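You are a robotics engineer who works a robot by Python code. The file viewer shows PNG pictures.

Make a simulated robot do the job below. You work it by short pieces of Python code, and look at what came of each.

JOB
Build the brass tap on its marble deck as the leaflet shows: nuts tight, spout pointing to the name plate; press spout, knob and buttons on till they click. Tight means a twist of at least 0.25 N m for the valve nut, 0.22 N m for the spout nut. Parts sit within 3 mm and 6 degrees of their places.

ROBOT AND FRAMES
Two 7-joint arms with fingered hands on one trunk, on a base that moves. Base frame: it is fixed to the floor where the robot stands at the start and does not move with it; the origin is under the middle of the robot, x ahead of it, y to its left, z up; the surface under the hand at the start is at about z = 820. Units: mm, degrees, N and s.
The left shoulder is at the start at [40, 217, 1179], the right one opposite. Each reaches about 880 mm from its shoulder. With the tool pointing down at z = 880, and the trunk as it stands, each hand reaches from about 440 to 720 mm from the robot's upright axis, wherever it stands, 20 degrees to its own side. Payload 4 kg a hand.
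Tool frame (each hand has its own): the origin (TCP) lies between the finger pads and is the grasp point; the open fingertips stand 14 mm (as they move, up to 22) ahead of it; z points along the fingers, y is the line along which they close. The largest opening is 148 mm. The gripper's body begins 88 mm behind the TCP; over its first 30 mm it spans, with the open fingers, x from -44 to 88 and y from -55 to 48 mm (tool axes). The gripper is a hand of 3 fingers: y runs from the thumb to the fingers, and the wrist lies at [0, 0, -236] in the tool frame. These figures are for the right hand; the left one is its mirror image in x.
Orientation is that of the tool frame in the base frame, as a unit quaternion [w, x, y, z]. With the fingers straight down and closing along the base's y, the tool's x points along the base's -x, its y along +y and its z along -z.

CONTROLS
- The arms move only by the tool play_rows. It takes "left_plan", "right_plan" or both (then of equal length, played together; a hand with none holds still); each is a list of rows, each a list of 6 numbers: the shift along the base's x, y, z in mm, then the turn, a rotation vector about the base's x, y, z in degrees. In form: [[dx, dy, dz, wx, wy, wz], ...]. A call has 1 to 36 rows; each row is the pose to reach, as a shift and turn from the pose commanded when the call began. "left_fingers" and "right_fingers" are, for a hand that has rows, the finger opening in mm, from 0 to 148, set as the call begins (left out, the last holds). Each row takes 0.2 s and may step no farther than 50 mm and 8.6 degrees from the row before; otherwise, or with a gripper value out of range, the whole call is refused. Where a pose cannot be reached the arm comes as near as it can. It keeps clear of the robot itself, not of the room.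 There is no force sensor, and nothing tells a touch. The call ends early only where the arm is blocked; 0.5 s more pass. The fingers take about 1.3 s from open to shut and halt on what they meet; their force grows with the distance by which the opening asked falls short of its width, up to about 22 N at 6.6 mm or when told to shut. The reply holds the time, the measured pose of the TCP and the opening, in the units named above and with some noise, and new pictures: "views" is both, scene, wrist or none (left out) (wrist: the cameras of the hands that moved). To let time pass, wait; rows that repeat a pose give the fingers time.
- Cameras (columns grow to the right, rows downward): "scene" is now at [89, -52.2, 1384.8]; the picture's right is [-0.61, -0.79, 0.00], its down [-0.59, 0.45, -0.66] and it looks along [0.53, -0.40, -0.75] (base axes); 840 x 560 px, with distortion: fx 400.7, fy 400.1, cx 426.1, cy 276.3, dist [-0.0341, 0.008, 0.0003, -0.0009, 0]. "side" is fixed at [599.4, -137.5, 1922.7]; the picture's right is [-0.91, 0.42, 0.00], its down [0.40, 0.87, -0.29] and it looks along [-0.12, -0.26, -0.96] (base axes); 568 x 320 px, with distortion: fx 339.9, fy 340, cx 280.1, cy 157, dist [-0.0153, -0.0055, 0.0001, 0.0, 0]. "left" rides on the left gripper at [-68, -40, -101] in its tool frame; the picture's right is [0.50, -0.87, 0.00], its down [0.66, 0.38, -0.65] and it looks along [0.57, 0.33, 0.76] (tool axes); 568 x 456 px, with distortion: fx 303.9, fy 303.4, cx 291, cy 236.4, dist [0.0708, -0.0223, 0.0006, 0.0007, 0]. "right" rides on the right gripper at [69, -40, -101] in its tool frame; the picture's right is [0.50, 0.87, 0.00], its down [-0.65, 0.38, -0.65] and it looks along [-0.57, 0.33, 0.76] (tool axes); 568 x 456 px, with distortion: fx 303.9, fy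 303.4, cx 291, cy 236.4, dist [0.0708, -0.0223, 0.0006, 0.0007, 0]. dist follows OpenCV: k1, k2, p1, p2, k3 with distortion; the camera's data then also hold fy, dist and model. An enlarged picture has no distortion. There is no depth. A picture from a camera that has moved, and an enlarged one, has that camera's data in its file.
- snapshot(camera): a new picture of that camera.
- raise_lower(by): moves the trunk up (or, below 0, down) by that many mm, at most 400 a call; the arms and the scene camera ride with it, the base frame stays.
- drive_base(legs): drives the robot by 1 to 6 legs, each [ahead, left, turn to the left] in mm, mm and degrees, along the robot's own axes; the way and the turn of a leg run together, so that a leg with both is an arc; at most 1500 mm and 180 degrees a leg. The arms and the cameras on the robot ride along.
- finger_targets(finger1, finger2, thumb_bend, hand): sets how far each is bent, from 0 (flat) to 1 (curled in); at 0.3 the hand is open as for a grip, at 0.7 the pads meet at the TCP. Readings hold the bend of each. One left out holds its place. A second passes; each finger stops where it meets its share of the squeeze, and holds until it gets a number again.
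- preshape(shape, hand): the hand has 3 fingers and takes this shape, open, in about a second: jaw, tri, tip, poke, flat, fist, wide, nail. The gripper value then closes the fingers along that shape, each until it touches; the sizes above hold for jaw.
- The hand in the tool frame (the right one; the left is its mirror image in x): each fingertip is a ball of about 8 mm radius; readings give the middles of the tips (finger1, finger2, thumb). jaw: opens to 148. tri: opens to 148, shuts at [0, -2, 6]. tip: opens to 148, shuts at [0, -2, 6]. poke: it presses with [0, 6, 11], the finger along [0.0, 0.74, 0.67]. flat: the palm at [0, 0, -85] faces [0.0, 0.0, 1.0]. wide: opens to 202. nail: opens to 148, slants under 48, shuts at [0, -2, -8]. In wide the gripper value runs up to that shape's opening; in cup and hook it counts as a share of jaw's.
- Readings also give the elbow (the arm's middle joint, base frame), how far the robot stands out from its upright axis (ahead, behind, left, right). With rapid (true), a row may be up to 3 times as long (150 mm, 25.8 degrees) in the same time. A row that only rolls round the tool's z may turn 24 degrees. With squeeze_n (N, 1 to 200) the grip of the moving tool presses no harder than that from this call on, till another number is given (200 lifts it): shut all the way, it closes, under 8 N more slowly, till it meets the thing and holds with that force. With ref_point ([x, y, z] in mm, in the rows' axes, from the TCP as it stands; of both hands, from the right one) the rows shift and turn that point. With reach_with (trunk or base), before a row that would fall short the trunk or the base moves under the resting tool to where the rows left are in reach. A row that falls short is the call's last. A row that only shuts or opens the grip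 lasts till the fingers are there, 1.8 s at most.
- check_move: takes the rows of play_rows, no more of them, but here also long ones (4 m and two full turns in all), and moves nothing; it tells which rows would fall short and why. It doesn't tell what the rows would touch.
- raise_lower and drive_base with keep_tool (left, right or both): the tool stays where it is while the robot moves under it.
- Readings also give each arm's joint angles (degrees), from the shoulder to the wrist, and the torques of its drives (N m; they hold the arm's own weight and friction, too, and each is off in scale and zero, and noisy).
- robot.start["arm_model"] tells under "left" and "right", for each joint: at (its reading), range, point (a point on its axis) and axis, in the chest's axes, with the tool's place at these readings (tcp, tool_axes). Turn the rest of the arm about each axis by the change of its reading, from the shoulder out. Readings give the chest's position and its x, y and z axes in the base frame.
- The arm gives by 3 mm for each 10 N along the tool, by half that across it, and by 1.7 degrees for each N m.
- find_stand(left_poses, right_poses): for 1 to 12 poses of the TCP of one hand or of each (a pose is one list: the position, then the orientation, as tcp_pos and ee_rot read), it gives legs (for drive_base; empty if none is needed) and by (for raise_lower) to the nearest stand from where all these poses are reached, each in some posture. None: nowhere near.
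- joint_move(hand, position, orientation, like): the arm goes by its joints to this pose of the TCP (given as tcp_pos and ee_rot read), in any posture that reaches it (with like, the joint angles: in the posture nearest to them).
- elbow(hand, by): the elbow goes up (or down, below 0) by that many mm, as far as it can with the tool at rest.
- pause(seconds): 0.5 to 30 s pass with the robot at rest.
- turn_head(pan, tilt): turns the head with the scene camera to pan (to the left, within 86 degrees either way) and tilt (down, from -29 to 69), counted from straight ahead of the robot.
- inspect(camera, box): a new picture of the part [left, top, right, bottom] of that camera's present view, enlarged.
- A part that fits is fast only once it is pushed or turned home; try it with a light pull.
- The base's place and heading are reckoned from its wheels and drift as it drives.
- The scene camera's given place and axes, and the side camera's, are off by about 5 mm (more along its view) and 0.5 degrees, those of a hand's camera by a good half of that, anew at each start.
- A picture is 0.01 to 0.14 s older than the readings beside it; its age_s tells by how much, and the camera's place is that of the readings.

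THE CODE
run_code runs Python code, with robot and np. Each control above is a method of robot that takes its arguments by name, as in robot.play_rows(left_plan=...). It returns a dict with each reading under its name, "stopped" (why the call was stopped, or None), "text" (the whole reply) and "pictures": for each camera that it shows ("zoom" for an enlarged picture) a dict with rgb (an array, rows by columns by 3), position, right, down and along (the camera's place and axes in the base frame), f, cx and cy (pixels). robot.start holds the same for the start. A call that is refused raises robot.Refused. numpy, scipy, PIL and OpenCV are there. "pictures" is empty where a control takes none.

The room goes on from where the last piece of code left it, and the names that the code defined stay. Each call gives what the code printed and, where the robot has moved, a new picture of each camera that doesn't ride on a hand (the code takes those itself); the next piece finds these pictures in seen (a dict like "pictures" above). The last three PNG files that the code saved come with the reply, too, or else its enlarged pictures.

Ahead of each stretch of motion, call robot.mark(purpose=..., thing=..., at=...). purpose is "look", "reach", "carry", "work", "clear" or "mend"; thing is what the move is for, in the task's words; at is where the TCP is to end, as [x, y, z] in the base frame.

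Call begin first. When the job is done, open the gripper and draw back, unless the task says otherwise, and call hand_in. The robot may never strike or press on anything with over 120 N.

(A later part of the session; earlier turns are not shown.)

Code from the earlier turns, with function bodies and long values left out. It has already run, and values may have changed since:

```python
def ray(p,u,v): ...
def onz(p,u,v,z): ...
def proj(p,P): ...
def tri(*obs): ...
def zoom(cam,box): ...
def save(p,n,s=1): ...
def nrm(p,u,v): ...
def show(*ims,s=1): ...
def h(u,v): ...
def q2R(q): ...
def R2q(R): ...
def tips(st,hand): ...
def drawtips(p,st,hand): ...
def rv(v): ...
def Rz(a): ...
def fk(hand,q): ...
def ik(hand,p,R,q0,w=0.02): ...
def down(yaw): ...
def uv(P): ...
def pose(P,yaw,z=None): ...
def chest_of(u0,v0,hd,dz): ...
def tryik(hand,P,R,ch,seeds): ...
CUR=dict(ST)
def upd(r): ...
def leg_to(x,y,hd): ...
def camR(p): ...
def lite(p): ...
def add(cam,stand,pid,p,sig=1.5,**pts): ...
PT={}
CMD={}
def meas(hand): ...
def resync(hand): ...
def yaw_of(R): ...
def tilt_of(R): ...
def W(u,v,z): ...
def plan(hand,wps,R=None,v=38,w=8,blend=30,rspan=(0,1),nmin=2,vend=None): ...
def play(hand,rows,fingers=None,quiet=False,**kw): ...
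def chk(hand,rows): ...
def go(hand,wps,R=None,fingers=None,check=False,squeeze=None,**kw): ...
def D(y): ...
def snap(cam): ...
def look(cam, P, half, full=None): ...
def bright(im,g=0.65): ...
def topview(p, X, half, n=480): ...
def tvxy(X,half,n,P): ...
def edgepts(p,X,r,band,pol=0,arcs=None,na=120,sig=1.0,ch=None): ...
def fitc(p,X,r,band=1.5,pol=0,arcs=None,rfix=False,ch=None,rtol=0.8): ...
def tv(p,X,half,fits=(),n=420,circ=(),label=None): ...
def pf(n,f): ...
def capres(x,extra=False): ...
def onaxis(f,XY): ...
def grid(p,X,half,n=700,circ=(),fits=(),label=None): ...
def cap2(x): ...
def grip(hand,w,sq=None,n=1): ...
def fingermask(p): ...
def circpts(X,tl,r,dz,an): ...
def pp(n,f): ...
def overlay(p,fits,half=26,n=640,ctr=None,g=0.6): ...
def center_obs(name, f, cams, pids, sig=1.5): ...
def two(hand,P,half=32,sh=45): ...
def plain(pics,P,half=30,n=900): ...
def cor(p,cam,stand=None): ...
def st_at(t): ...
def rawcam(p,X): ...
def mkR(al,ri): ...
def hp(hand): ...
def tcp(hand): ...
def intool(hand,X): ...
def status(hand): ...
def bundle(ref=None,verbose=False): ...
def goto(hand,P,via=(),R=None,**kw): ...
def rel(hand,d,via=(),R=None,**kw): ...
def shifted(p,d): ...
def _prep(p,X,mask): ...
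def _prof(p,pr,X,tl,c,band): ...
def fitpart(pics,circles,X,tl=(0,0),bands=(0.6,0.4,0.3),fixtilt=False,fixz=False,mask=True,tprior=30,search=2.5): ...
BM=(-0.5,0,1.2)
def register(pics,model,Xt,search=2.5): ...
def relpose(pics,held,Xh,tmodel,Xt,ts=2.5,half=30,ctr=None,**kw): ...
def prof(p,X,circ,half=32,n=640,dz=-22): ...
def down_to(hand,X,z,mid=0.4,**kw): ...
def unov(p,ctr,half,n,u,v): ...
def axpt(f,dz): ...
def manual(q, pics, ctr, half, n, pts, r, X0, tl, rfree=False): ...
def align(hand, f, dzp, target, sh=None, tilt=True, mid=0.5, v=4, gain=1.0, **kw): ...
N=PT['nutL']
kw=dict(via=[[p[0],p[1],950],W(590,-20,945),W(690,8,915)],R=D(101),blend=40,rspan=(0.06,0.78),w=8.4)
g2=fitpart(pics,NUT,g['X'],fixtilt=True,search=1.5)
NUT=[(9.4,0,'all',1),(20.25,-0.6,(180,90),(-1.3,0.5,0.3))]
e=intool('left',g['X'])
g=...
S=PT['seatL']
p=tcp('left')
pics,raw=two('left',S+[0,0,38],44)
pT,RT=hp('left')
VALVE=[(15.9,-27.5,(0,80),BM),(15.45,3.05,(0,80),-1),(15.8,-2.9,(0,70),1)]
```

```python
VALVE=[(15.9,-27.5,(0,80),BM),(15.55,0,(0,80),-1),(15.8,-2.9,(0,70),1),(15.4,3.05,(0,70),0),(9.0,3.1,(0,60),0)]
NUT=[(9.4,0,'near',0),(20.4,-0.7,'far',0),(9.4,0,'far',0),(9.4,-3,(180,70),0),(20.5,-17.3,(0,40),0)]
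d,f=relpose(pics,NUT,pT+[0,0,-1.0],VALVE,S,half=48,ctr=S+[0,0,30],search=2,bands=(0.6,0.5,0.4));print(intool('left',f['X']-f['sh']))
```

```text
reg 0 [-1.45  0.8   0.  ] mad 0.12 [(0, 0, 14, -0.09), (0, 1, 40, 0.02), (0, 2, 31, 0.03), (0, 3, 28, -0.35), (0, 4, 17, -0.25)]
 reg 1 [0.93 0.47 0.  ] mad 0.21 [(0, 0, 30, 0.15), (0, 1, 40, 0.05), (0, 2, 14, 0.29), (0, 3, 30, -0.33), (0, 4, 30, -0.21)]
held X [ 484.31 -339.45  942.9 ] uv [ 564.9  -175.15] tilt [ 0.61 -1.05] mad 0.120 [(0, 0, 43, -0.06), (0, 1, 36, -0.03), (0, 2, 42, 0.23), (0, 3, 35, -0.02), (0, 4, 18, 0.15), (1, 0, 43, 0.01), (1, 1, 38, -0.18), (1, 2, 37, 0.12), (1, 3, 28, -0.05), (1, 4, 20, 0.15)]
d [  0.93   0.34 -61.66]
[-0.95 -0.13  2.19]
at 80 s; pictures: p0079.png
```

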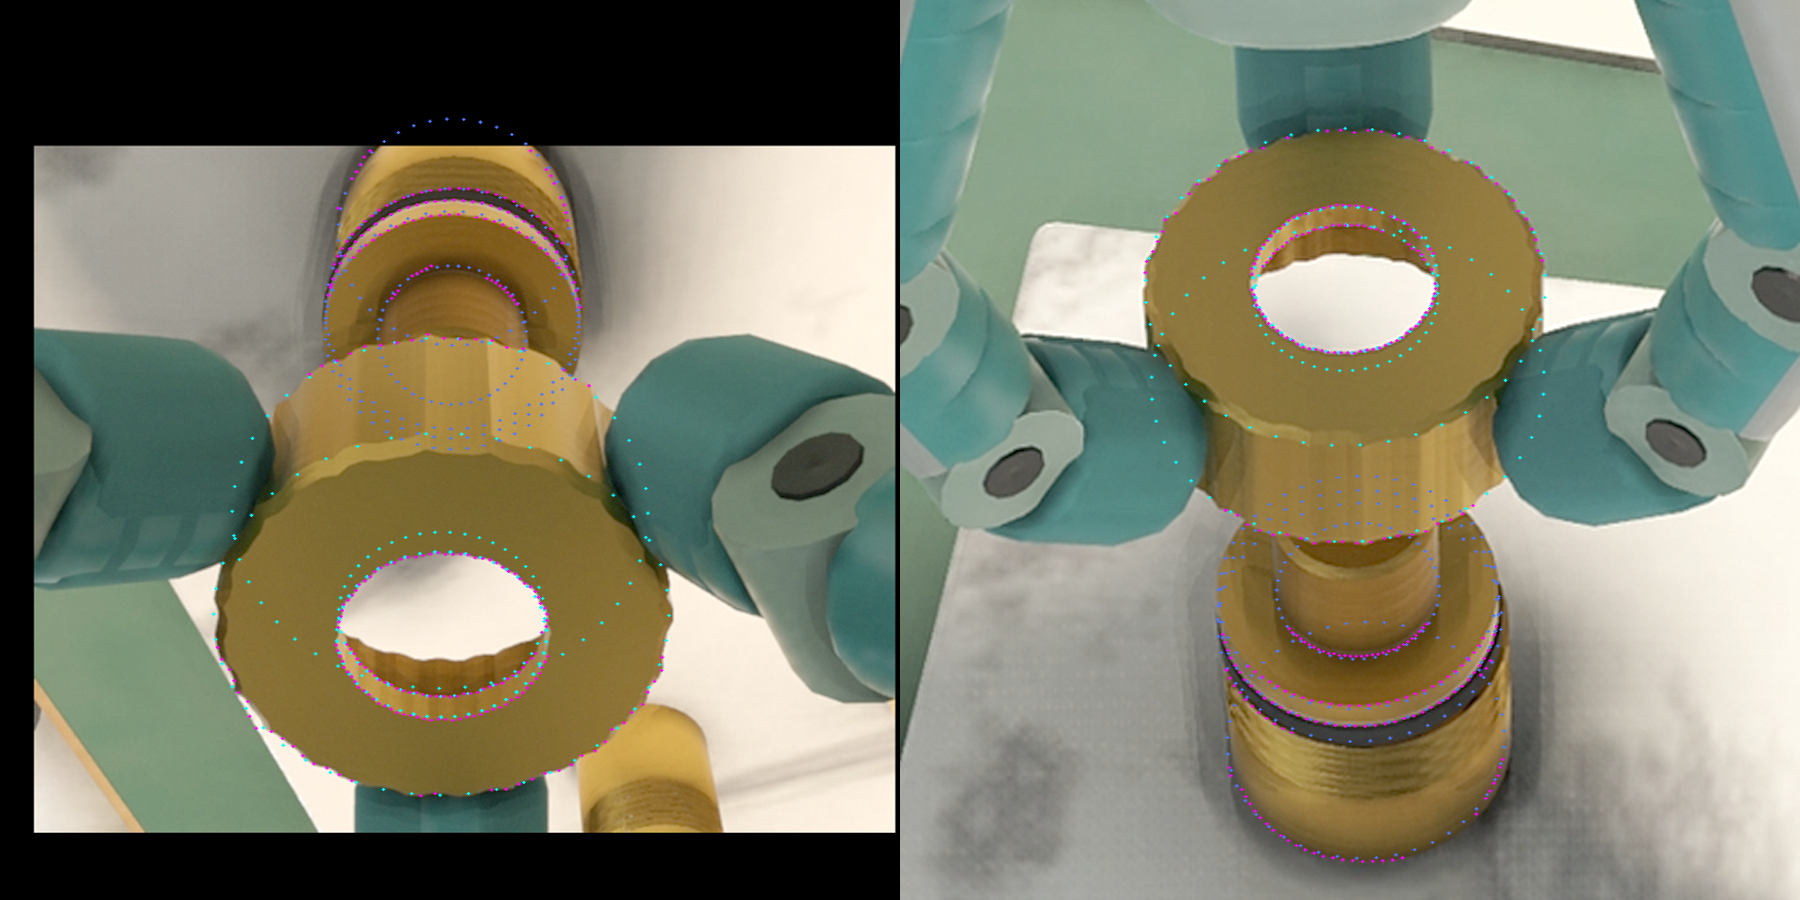

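```python
Xin=intool('left',f['X']-f['sh'])
r=align('left',f,0,S+[0,0,26.5],v=9,gain=0.7)
pics,raw=two('left',S+[0,0,10],44);pT,RT=hp('left')
VALVE2=[(15.9,-27.5,(0,80),BM),(4.0,33.3,(180,80),0),(15.55,0,(0,70),-1,[1])]
NUT=[(9.4,0,'near',0),(20.35,-0.7,'far',0),(9.5,0,'far',0),(20.6,-17.3,(0,40),0)]
d,f=relpose(pics,NUT,pT+RT@Xin,VALVE2,S,half=38,ctr=S+[0,0,10],search=1.5,bands=(0.6,0.5,0.4));print(intool('left',f['X']-f['sh']))
```

```text
align shift [  0.92   0.37 -35.15] turn [-0.74 -0.43  0.  ]
t=81.9 left p=[ 484.41 -339.1   910.84] lag=[0.58 0.8  2.18] yaw'=100.8 tilt=[ 0.25 -0.4 ] w=36.1 q=[  86.   26.  -91.  114. -130.  108.   65.] elbow_uv=[ 521.  105. 1153.]
   tips=[[-22.3, 13.0, 4.9], [21.8, 13.3, 6.3], [-0.2, -25.0, 5.3]] tq=[17.32, -0.47, 6.51, 0.88, -0.14, -0.31, 0.09]
 reg 0 [-2.36  1.    0.  ] mad 0.13 [(0, 0, 31, 0.0), (0, 1, 7, -0.02)]
 reg 1 [0.66 0.55 0.  ] mad 0.06 [(0, 0, 29, 0.13), (0, 1, 13, 0.34), (0, 2, 31, 0.0)]
held X [ 486.83 -339.26  908.05] uv [ 567.24 -174.2 ] tilt [0.45 0.  ] mad 0.132 [(0, 0, 43, -0.24), (0, 1, 35, 0.03), (0, 2, 28, 0.1), (0, 3, 16, 0.15), (1, 0, 42, 0.01), (1, 1, 41, -0.16), (1, 2, 36, -0.03), (1, 3, 12, -0.0)]
d [ -1.59   0.15 -26.81]
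[-0.86  0.05  2.79]
at 82 s; pictures: scene, side, p0080.png
```

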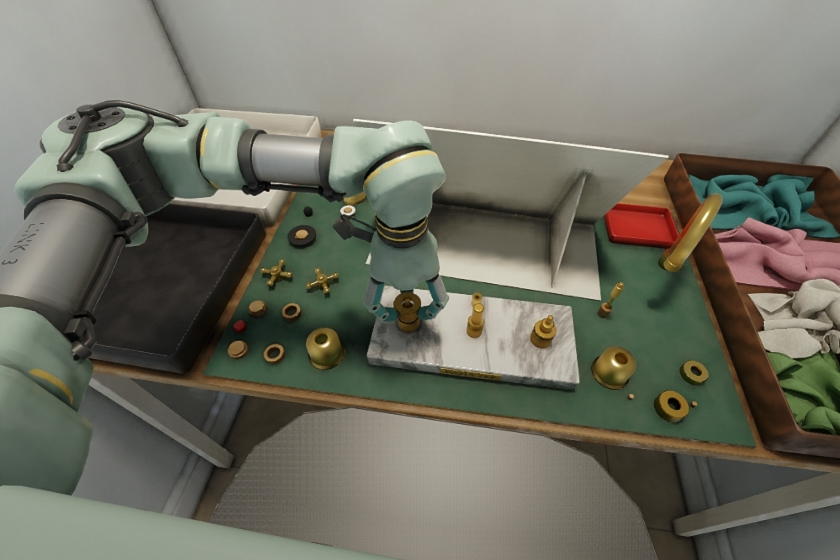

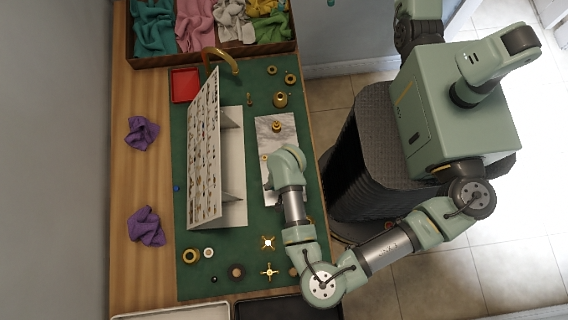

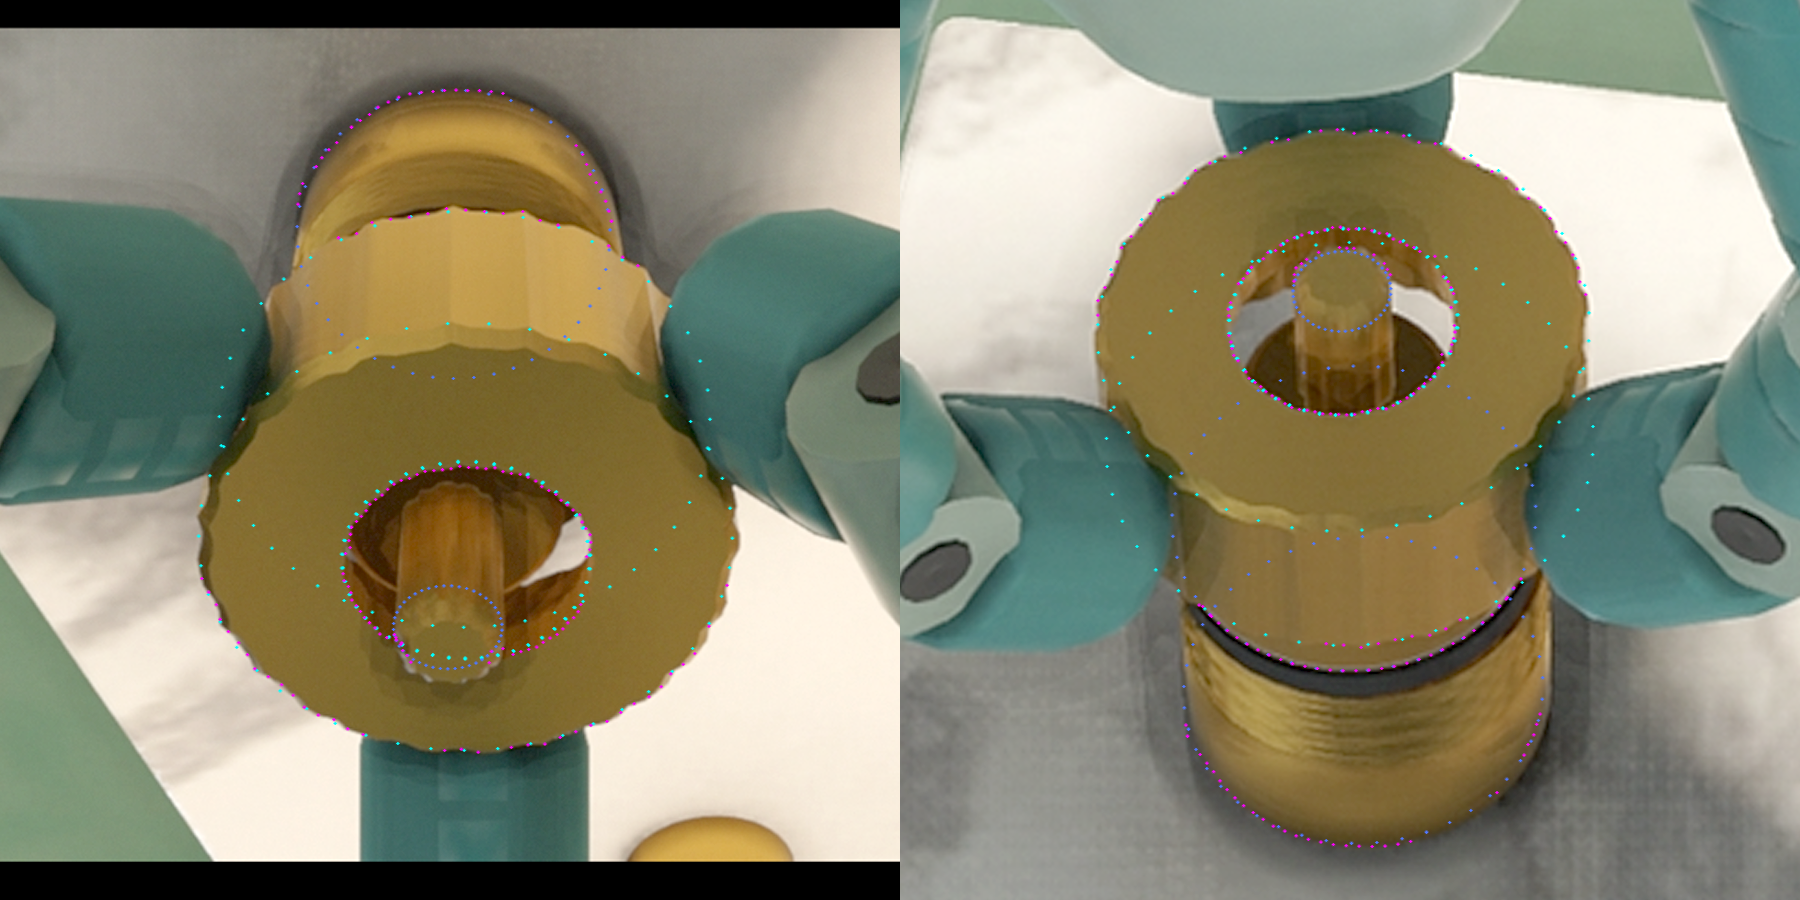

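```python
r=rel('left',[-1.4,0.1,-13.5],via=[[-1.4,0.1,-2.5]],v=3,blend=1)
pics,raw=two('left',S+[0,0,5],44);pT,RT=hp('left')
VALVE2=[(15.9,-27.5,(0,80),BM),(4.0,33.9,(180,80),0)]
d,f=relpose(pics,NUT,pT+RT@Xin,VALVE2,S,half=38,ctr=S+[0,0,5],search=1.5,bands=(0.6,0.5,0.4));print(intool('left',f['X']-f['sh']))
```

```text
t=84.0 left p=[ 483.59 -339.3   899.11] lag=[-0.32  0.    2.88] yaw'=100.8 tilt=[ 0.22 -0.44] w=36.1 q=[  84.   26.  -92.  114. -131.  106.   65.] elbow_uv=[ 522.  106. 1145.]
   tips=[[-22.3, 13.0, 4.9], [23.5, 13.4, 5.7], [0.1, -25.1, 6.5]] tq=[16.28, 1.12, 5.5, 1.09, -0.09, 0.02, 0.06]
 reg 0 [-1.12  0.53  0.  ] mad 0.08 [(0, 0, 33, 0.0), (0, 1, 7, 0.22)]
 reg 1 [0.89 0.43 0.  ] mad 0.09 [(0, 0, 24, 0.13), (0, 1, 20, 0.05)]
held X [ 484.55 -339.55  895.69] uv [ 565.15 -175.17] tilt [0.66 0.94] mad 0.150 [(0, 0, 29, 0.03), (0, 1, 33, 0.06), (0, 2, 23, 0.01), (0, 3, 12, 0.29), (1, 0, 39, -0.02), (1, 1, 41, -0.04), (1, 2, 20, -0.1), (1, 3, 17, 0.04)]
d [  0.7    0.44 -14.45]
[-0.28  0.22  3.42]
at 84 s; pictures: scene, side, p0081.png
```

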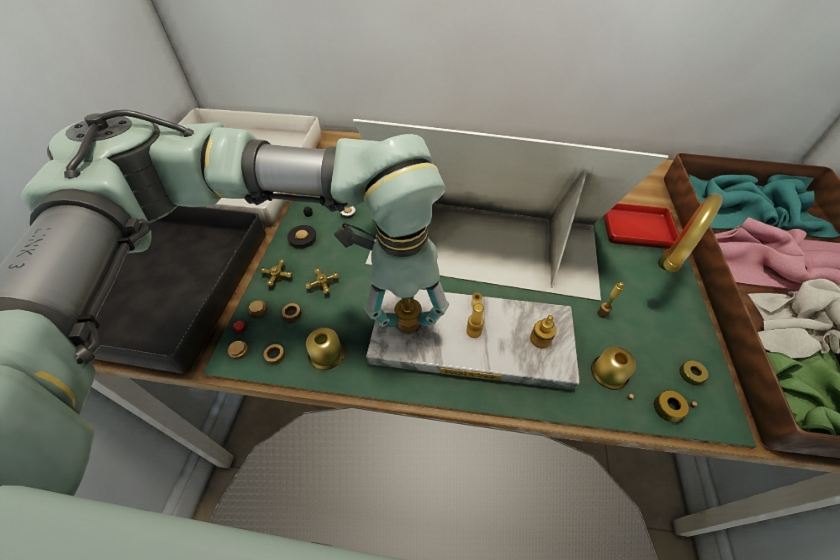

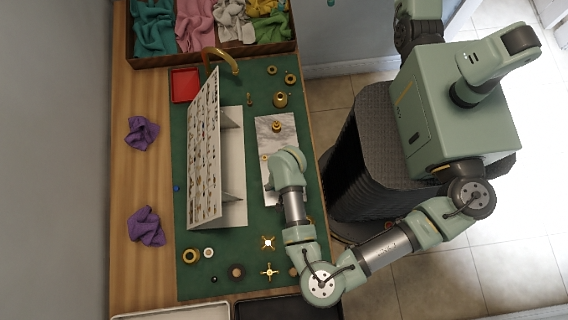

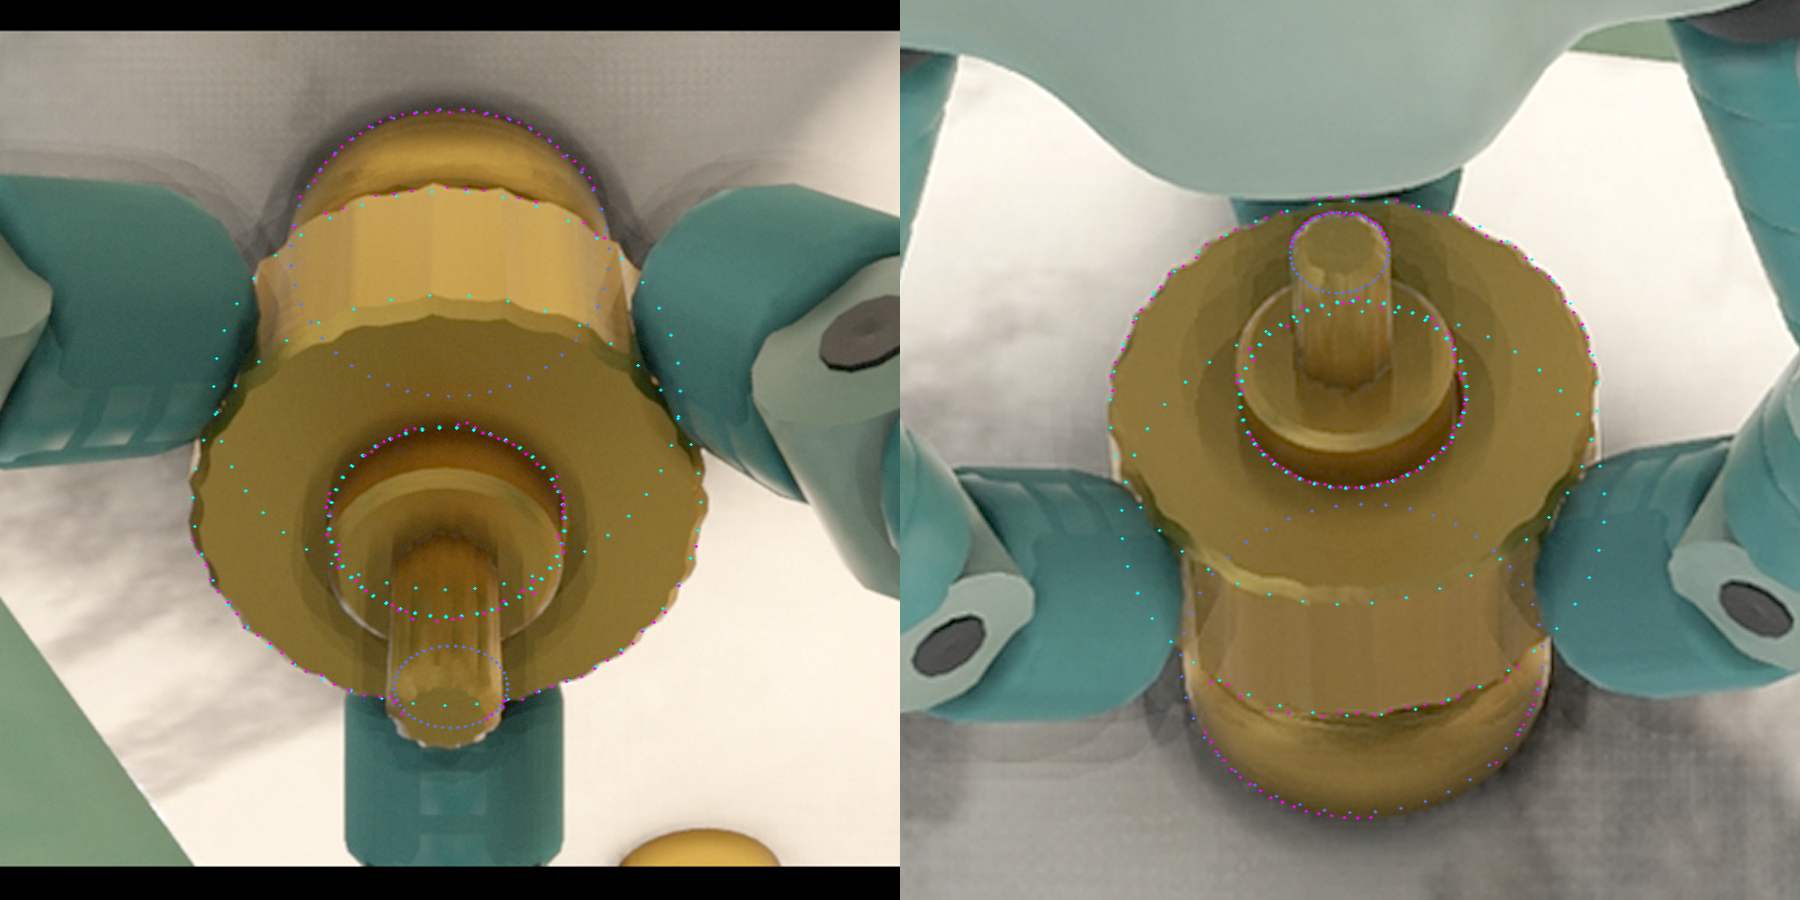

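```python
def turn(hand,deg,dz=0,dxy=(0,0),step=20,fingers=None,squeeze=None,hold=0,quiet=False):
    n=max(1,int(np.ceil(abs(deg)/step)))
    for tries in (0,1):
        for m in range(n,40):
            vel=np.minimum(1,np.minimum((np.arange(m)+1)/2,(m-np.arange(m))/2));t=np.cumsum(vel)/vel.sum()
            if np.abs(np.diff(np.r_[0,t*deg])).max()<=step: break
        ax=-CMD[hand][1][:,2]
        rows=np.c_[t*dxy[0],t*dxy[1],t*dz,(t*deg)[:,None]*ax]
        if hold: rows=np.r_[np.zeros((hold,6)),rows]
        try: return play(hand,rows,fingers,quiet=quiet,**({} if squeeze is None else {'squeeze_n':squeeze}))
        except robot.Refused as e:
            print('refused',e);step=8.4;n=int(np.ceil(abs(deg)/step))
robot.mark(purpose='work',thing='screw down the left valve nut',at=[485,-339,891])
r=turn('left',-120,dz=-2.0,dxy=(0.4,0.3))
def nutlook(hand,S,zg,model=None):
    pics,raw=two(hand,S+[0,0,5],44)
    d,f=relpose(pics,NUT,S+[0,0,zg],VALVE2,S,half=38,ctr=S+[0,0,5],search=2,bands=(0.6,0.5,0.4));print('in tool',intool(hand,f['X']-f['sh']));return f
f=nutlook('left',S,13)
```

```text
t=85.9 left p=[ 483.82 -336.56  897.87] lag=[-1.02 -0.2   4.88] yaw'=-18.9 tilt=[ 0.31 -0.67] w=36.0 q=[  97.   24. -109.  114. -116.   86.  -45.] elbow_uv=[ 525.   93. 1214.]
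   tips=[[-22.7, 11.8, 5.0], [21.8, 11.5, 5.9], [-0.4, -25.9, 6.0]] tq=[16.43, 0.33, 3.76, -0.57, -0.26, 0.16, 0.02]
 reg 0 [-1.55  3.34  0.  ] mad 0.10 [(0, 0, 22, -0.0), (0, 1, 16, 0.03)]
 reg 1 [0.38 0.13 0.  ] mad 0.09 [(0, 0, 31, 0.02), (0, 1, 11, 0.21)]
held X [ 485.83 -341.49  895.77] uv [ 566.96 -176.63] tilt [0.12 0.33] mad 0.135 [(0, 0, 42, -0.0), (0, 1, 35, 0.09), (0, 2, 23, -0.07), (0, 3, 16, 0.15), (1, 0, 20, 0.14), (1, 1, 10, -0.03), (1, 2, 16, -0.12), (1, 3, 7, 0.0)]
d [ -0.58   2.38 -14.52]
in tool [-1.29 -0.99  2.12]
at 86 s; pictures: scene, side, p0082.png
```

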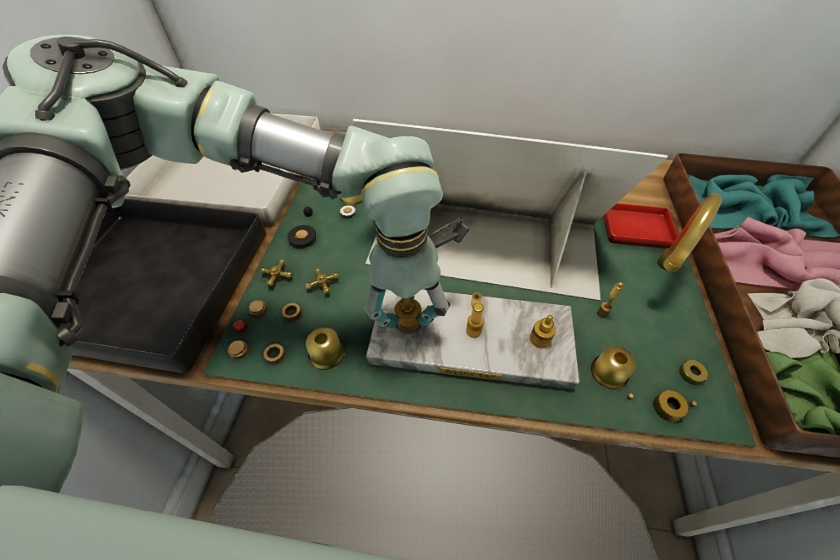

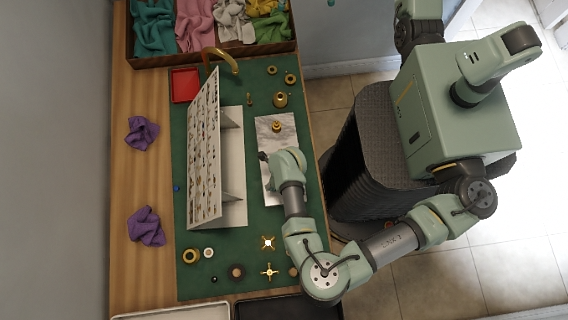

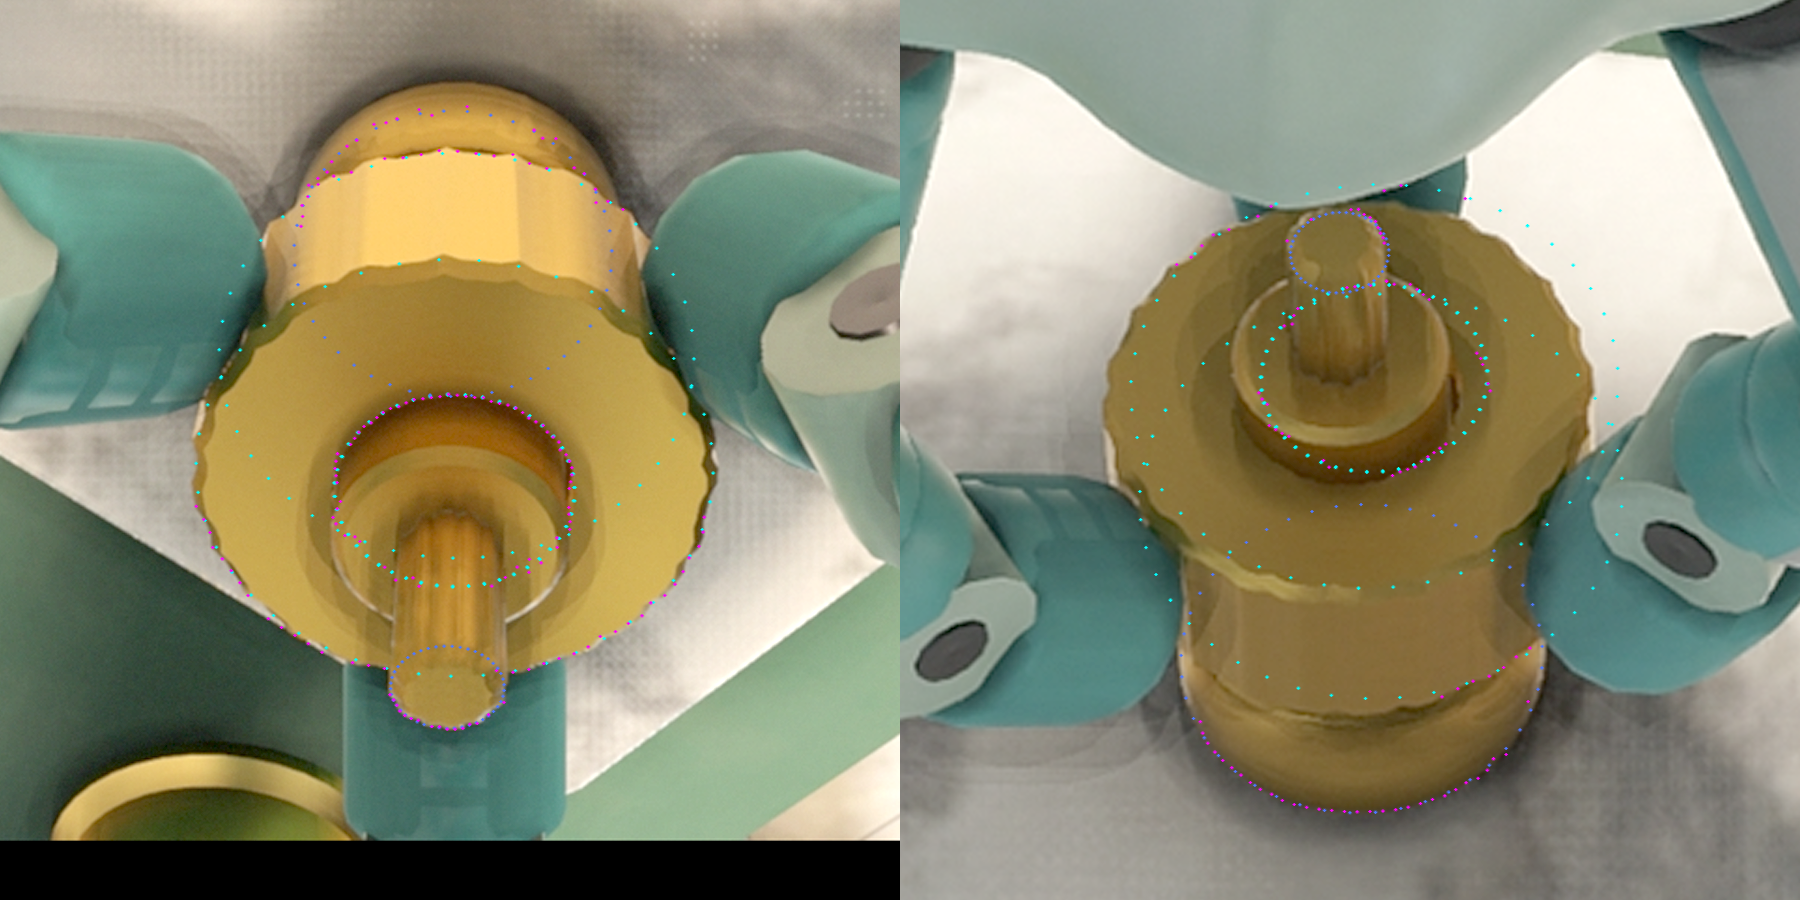

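```python
VALVE2=[(15.9,-27.5,(0,80),BM)]
STEM=[(4.0,-1.0,(180,80),0),(9.0,-16.7,(180,90),0),(9.0,-16.7,(0,70),0)]
def nutlook(hand,S,zg,pics=None):
    if pics is None: pics,raw=two(hand,S+[0,0,5],44)
    q,gs=register(pics,VALVE2,S,3.5)
    f=fitpart(q,NUT[:2]+NUT[3:],S+[0,0,zg],search=2,bands=(0.6,0.5,0.4));f['sh']=q[0]['position']-pics[0]['position']
    s=fitpart(q,STEM,S+[0,0,35],search=2,fixtilt=True)
    print('nut',f['X']-S,f['tl'],round(f['mad'],2),'stem',s['X']-S,round(s['mad'],2),'nut in tool',intool(hand,f['X']-f['sh']))
    show(np.hstack([overlay(p,[f,g,s],ctr=S+[0,0,5],half=38,n=800) for p,g in zip(q,gs)]));return f
f=nutlook('left',S,14)
```

```text
reg 0 [-0.56  0.35  0.  ] mad 0.08 [(0, 0, 31, 0.02)]
 reg 1 [ 0.35 -0.    0.  ] mad 0.09 [(0, 0, 34, -0.04)]
nut [-0.46  0.49 14.58] [0.64 0.89] 0.14 stem [-0.58  0.62 37.01] 0.06 nut in tool [-1.32 -1.11  2.07]
at 86 s; pictures: p0083.png
```

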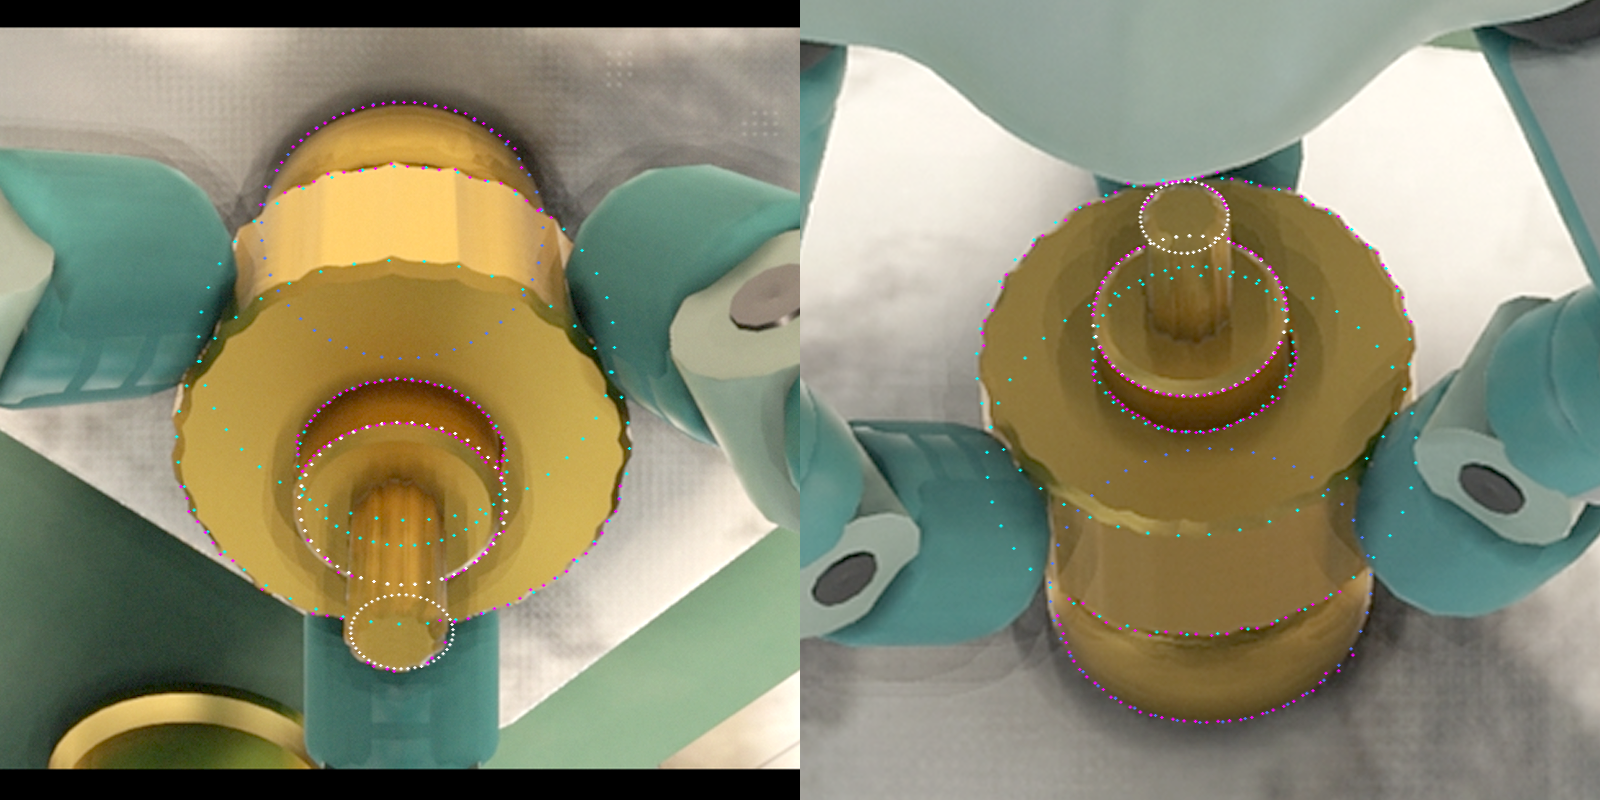

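```python
def headnut(S,zg,show_=True):
    b=cor(look('scene',S+[0,0,5],44),'scene')
    s=fitpart([b],STEM,S+[0,0,36],search=2,fixtilt=True,fixz=True);return b,s
r=turn('left',-120,dz=-0.5)
pics,raw=two('left',S+[0,0,5],44)
def handnut(hand,p,S,zg):
    # height of the nut's top below the stem's top, from the hand camera alone
    s=fitpart([p],STEM,S+[0,0,36],search=3,fixtilt=True,fixz=True)
    f=fitpart([p],NUT[:2]+NUT[3:],s['X']+[0,0,zg],search=2.5,fixtilt=True,fixz=True,bands=(0.6,0.5,0.4))
    o=p['position'];dd=f['X']-o;t=((s['X']-o)[:2]@dd[:2])/(dd[:2]@dd[:2]);P=o+t*dd
    print('nut top below stem top %.2f'%(P[2]-s['X'][2]),'side',(P-s['X'])[:2],'mad',round(s['mad'],2),round(f['mad'],2),'axis in tool',intool(hand,P));return s,f,P
s,f,P=handnut('left',pics[0],S,-23)
show(np.hstack([overlay(pics[0],[f,s],ctr=S+[0,0,5],half=38,n=800),overlay(pics[1],[],ctr=S+[0,0,5],half=38,n=800)]))
```

```text
t=87.7 left p=[ 486.98 -339.6   897.66] lag=[-0.92  0.3   4.88] yaw'=-138.9 tilt=[ 0.01 -0.79] w=36.1 q=[ 106.   21. -121.  114. -106.   71. -160.] elbow_uv=[ 524.   72. 1263.]
   tips=[[-23.2, 12.9, 6.0], [21.7, 12.7, 5.9], [-0.1, -24.9, 5.0]] tq=[16.51, 0.12, 3.3, -1.29, -0.36, 0.13, -0.03]
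nut top below stem top -22.72 side [-0.06 -0.37] mad 0.11 0.17 axis in tool [-1.02  0.7   3.15]
at 88 s; pictures: scene, side, p0084.png
```

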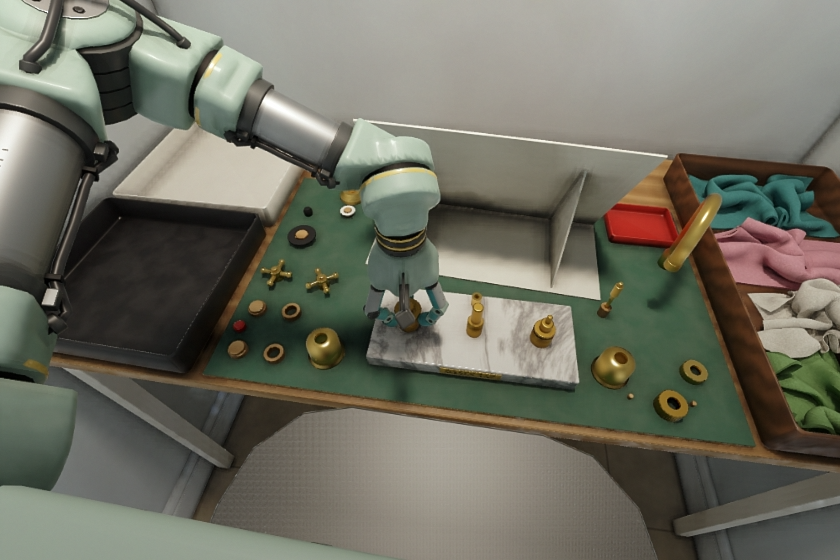

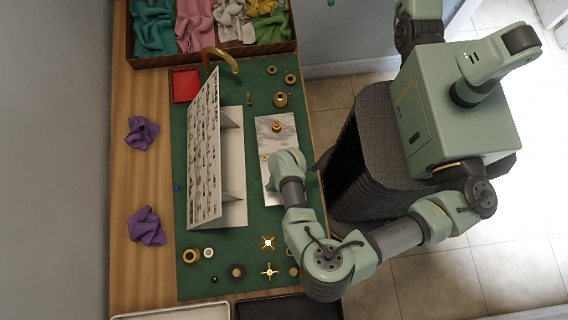

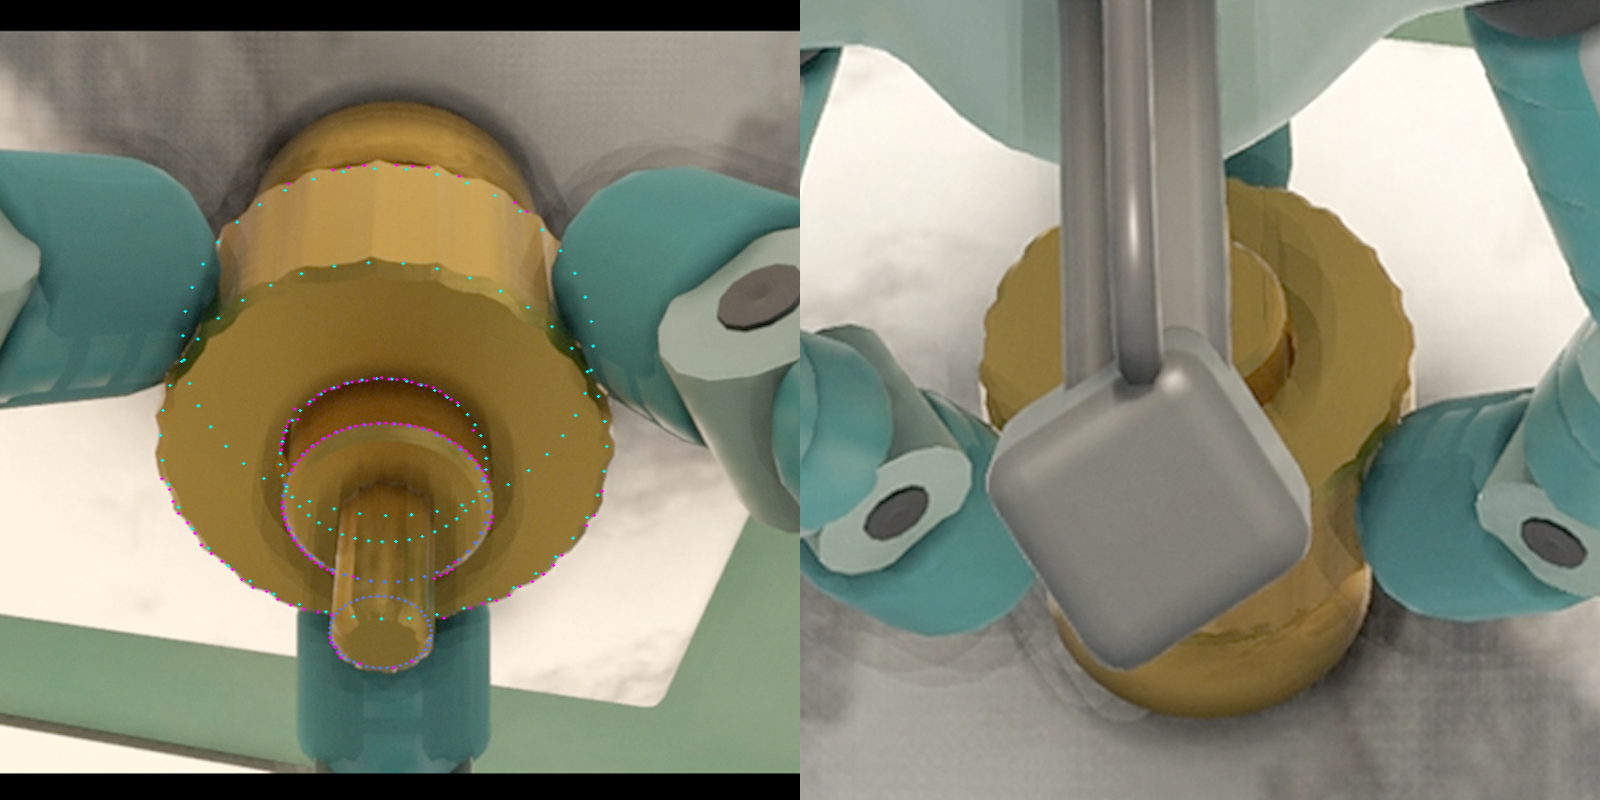

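```python
def q7(hand): return CUR[hand+'_joint angles'][6]
r=play('left',[[0,0,1.5,0,0,0],[0,0,2.5,0,0,0]],fingers=50)
r=turn('left',330,step=23.5)
pics,raw=two('left',S+[0,0,5],44)
s,f,P=handnut('left',pics[0],S,-23)
show(np.hstack([overlay(pics[0],[f,s],ctr=S+[0,0,5],half=38,n=700),overlay(pics[1],[],ctr=S+[0,0,5],half=38,n=700)]))
```

```text
t=88.7 left p=[ 487.27 -336.88  895.94] lag=[0.68 1.2  1.38] yaw'=-138.8 tilt=[ 0.23 -0.7 ] w=48.0 q=[ 106.   21. -121.  114. -106.   71. -160.] elbow_uv=[ 520.   74. 1265.]
   tips=[[-28.8, 16.2, 6.0], [26.9, 15.6, 6.1], [0.2, -31.9, 6.2]] tq=[18.14, -0.76, 5.71, -0.16, -0.1, -0.22, 0.11]
t=92.4 left p=[ 485.02 -338.26  897.4 ] lag=[0.18 1.2  1.58] yaw'=191.2 tilt=[ 0.26 -0.47] w=50.3 q=[  74.   26.  -79.  114. -145.  123.  145.] elbow_uv=[ 512.  103. 1094.]
   tips=[[-29.3, 16.3, 4.5], [27.5, 17.9, 5.6], [-0.5, -32.8, 5.6]] tq=[17.02, -0.62, 6.2, 1.95, -0.11, -0.16, 0.1]
nut top below stem top -22.31 side [-0.22 -0.27] mad 0.13 0.18 axis in tool [-1.6   1.73  2.47]
at 92 s; pictures: scene, side, p0085.png
```

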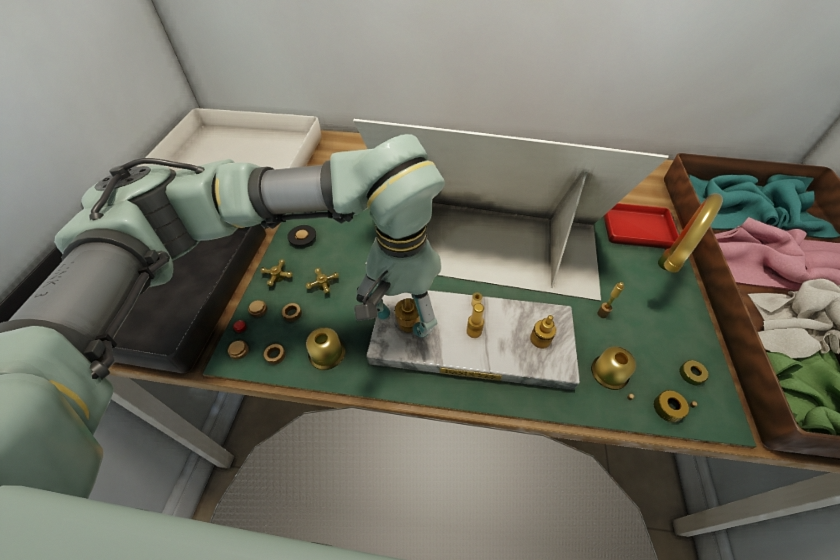

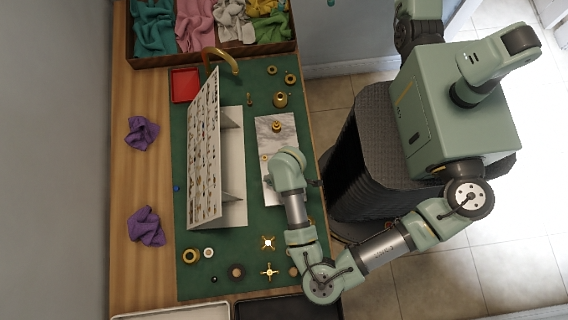

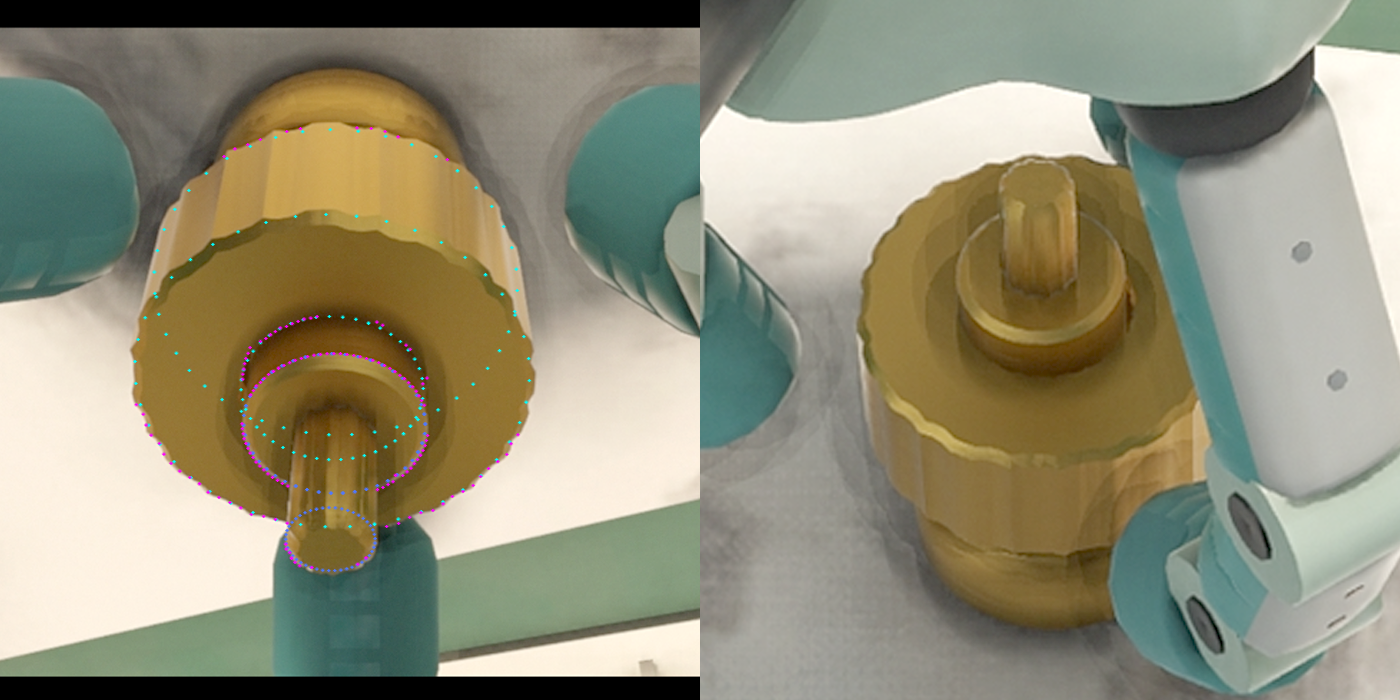

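```python
def recenter(hand,P,dz=0):
    p=tcp(hand);d=np.array([P[0]-p[0],P[1]-p[1],dz]);print('recentre',d)
    return play(hand,[np.r_[d*0.6,0,0,0],np.r_[d,0,0,0]],quiet=True)
recenter('left',P,0)
r=grip('left',0,14)
r=turn('left',-200,dz=-3.0)
pics,raw=two('left',S+[0,0,5],44)
s,f,P=handnut('left',pics[0],S,-23)
f=nutlook('left',S,14,pics)
```

```text
recentre [-1.77 -1.55  0.  ]
t=94.4 left p=[ 484.17 -340.21  897.39] lag=[0.76 0.96 0.68] yaw'=191.1 tilt=[ 0.29 -0.43] w=35.2 q=[  74.   26.  -79.  114. -145.  123.  145.] elbow_uv=[ 513.   99. 1093.]
   tips=[[-22.0, 13.1, 5.8], [21.9, 13.2, 5.9], [0.2, -25.4, 5.1]] tq=[16.75, -0.5, 6.22, 1.5, 0.04, -0.19, 0.08]
t=97.3 left p=[ 483.02 -337.7   894.08] lag=[0.76 1.26 1.48] yaw'=-9.2 tilt=[ 0.23 -0.63] w=35.6 q=[  97.   24. -109.  114. -116.   86.  -34.] elbow_uv=[ 527.   93. 1216.]
   tips=[[-22.1, 13.0, 4.7], [20.4, 14.1, 5.0], [0.3, -23.8, 5.3]] tq=[16.28, -1.09, 4.87, 0.54, 0.37, -0.26, 0.04]
nut top below stem top -23.95 side [-0.32 -0.2 ] mad 0.06 0.11 axis in tool [-1.49  0.12  0.81]
 reg 0 [0.09 0.01 0.  ] mad 0.07 [(0, 0, 33, -0.02)]
 reg 1 [ 0.21 -0.59  0.  ] mad 0.15 [(0, 0, 34, 0.05)]
nut [-0.28  0.5  12.8 ] [1.38 0.99] 0.14 stem [-0.01  1.07 36.18] 0.07 nut in tool [-2.23  0.12  0.06]
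at 97 s; pictures: scene, side, p0086.png
```

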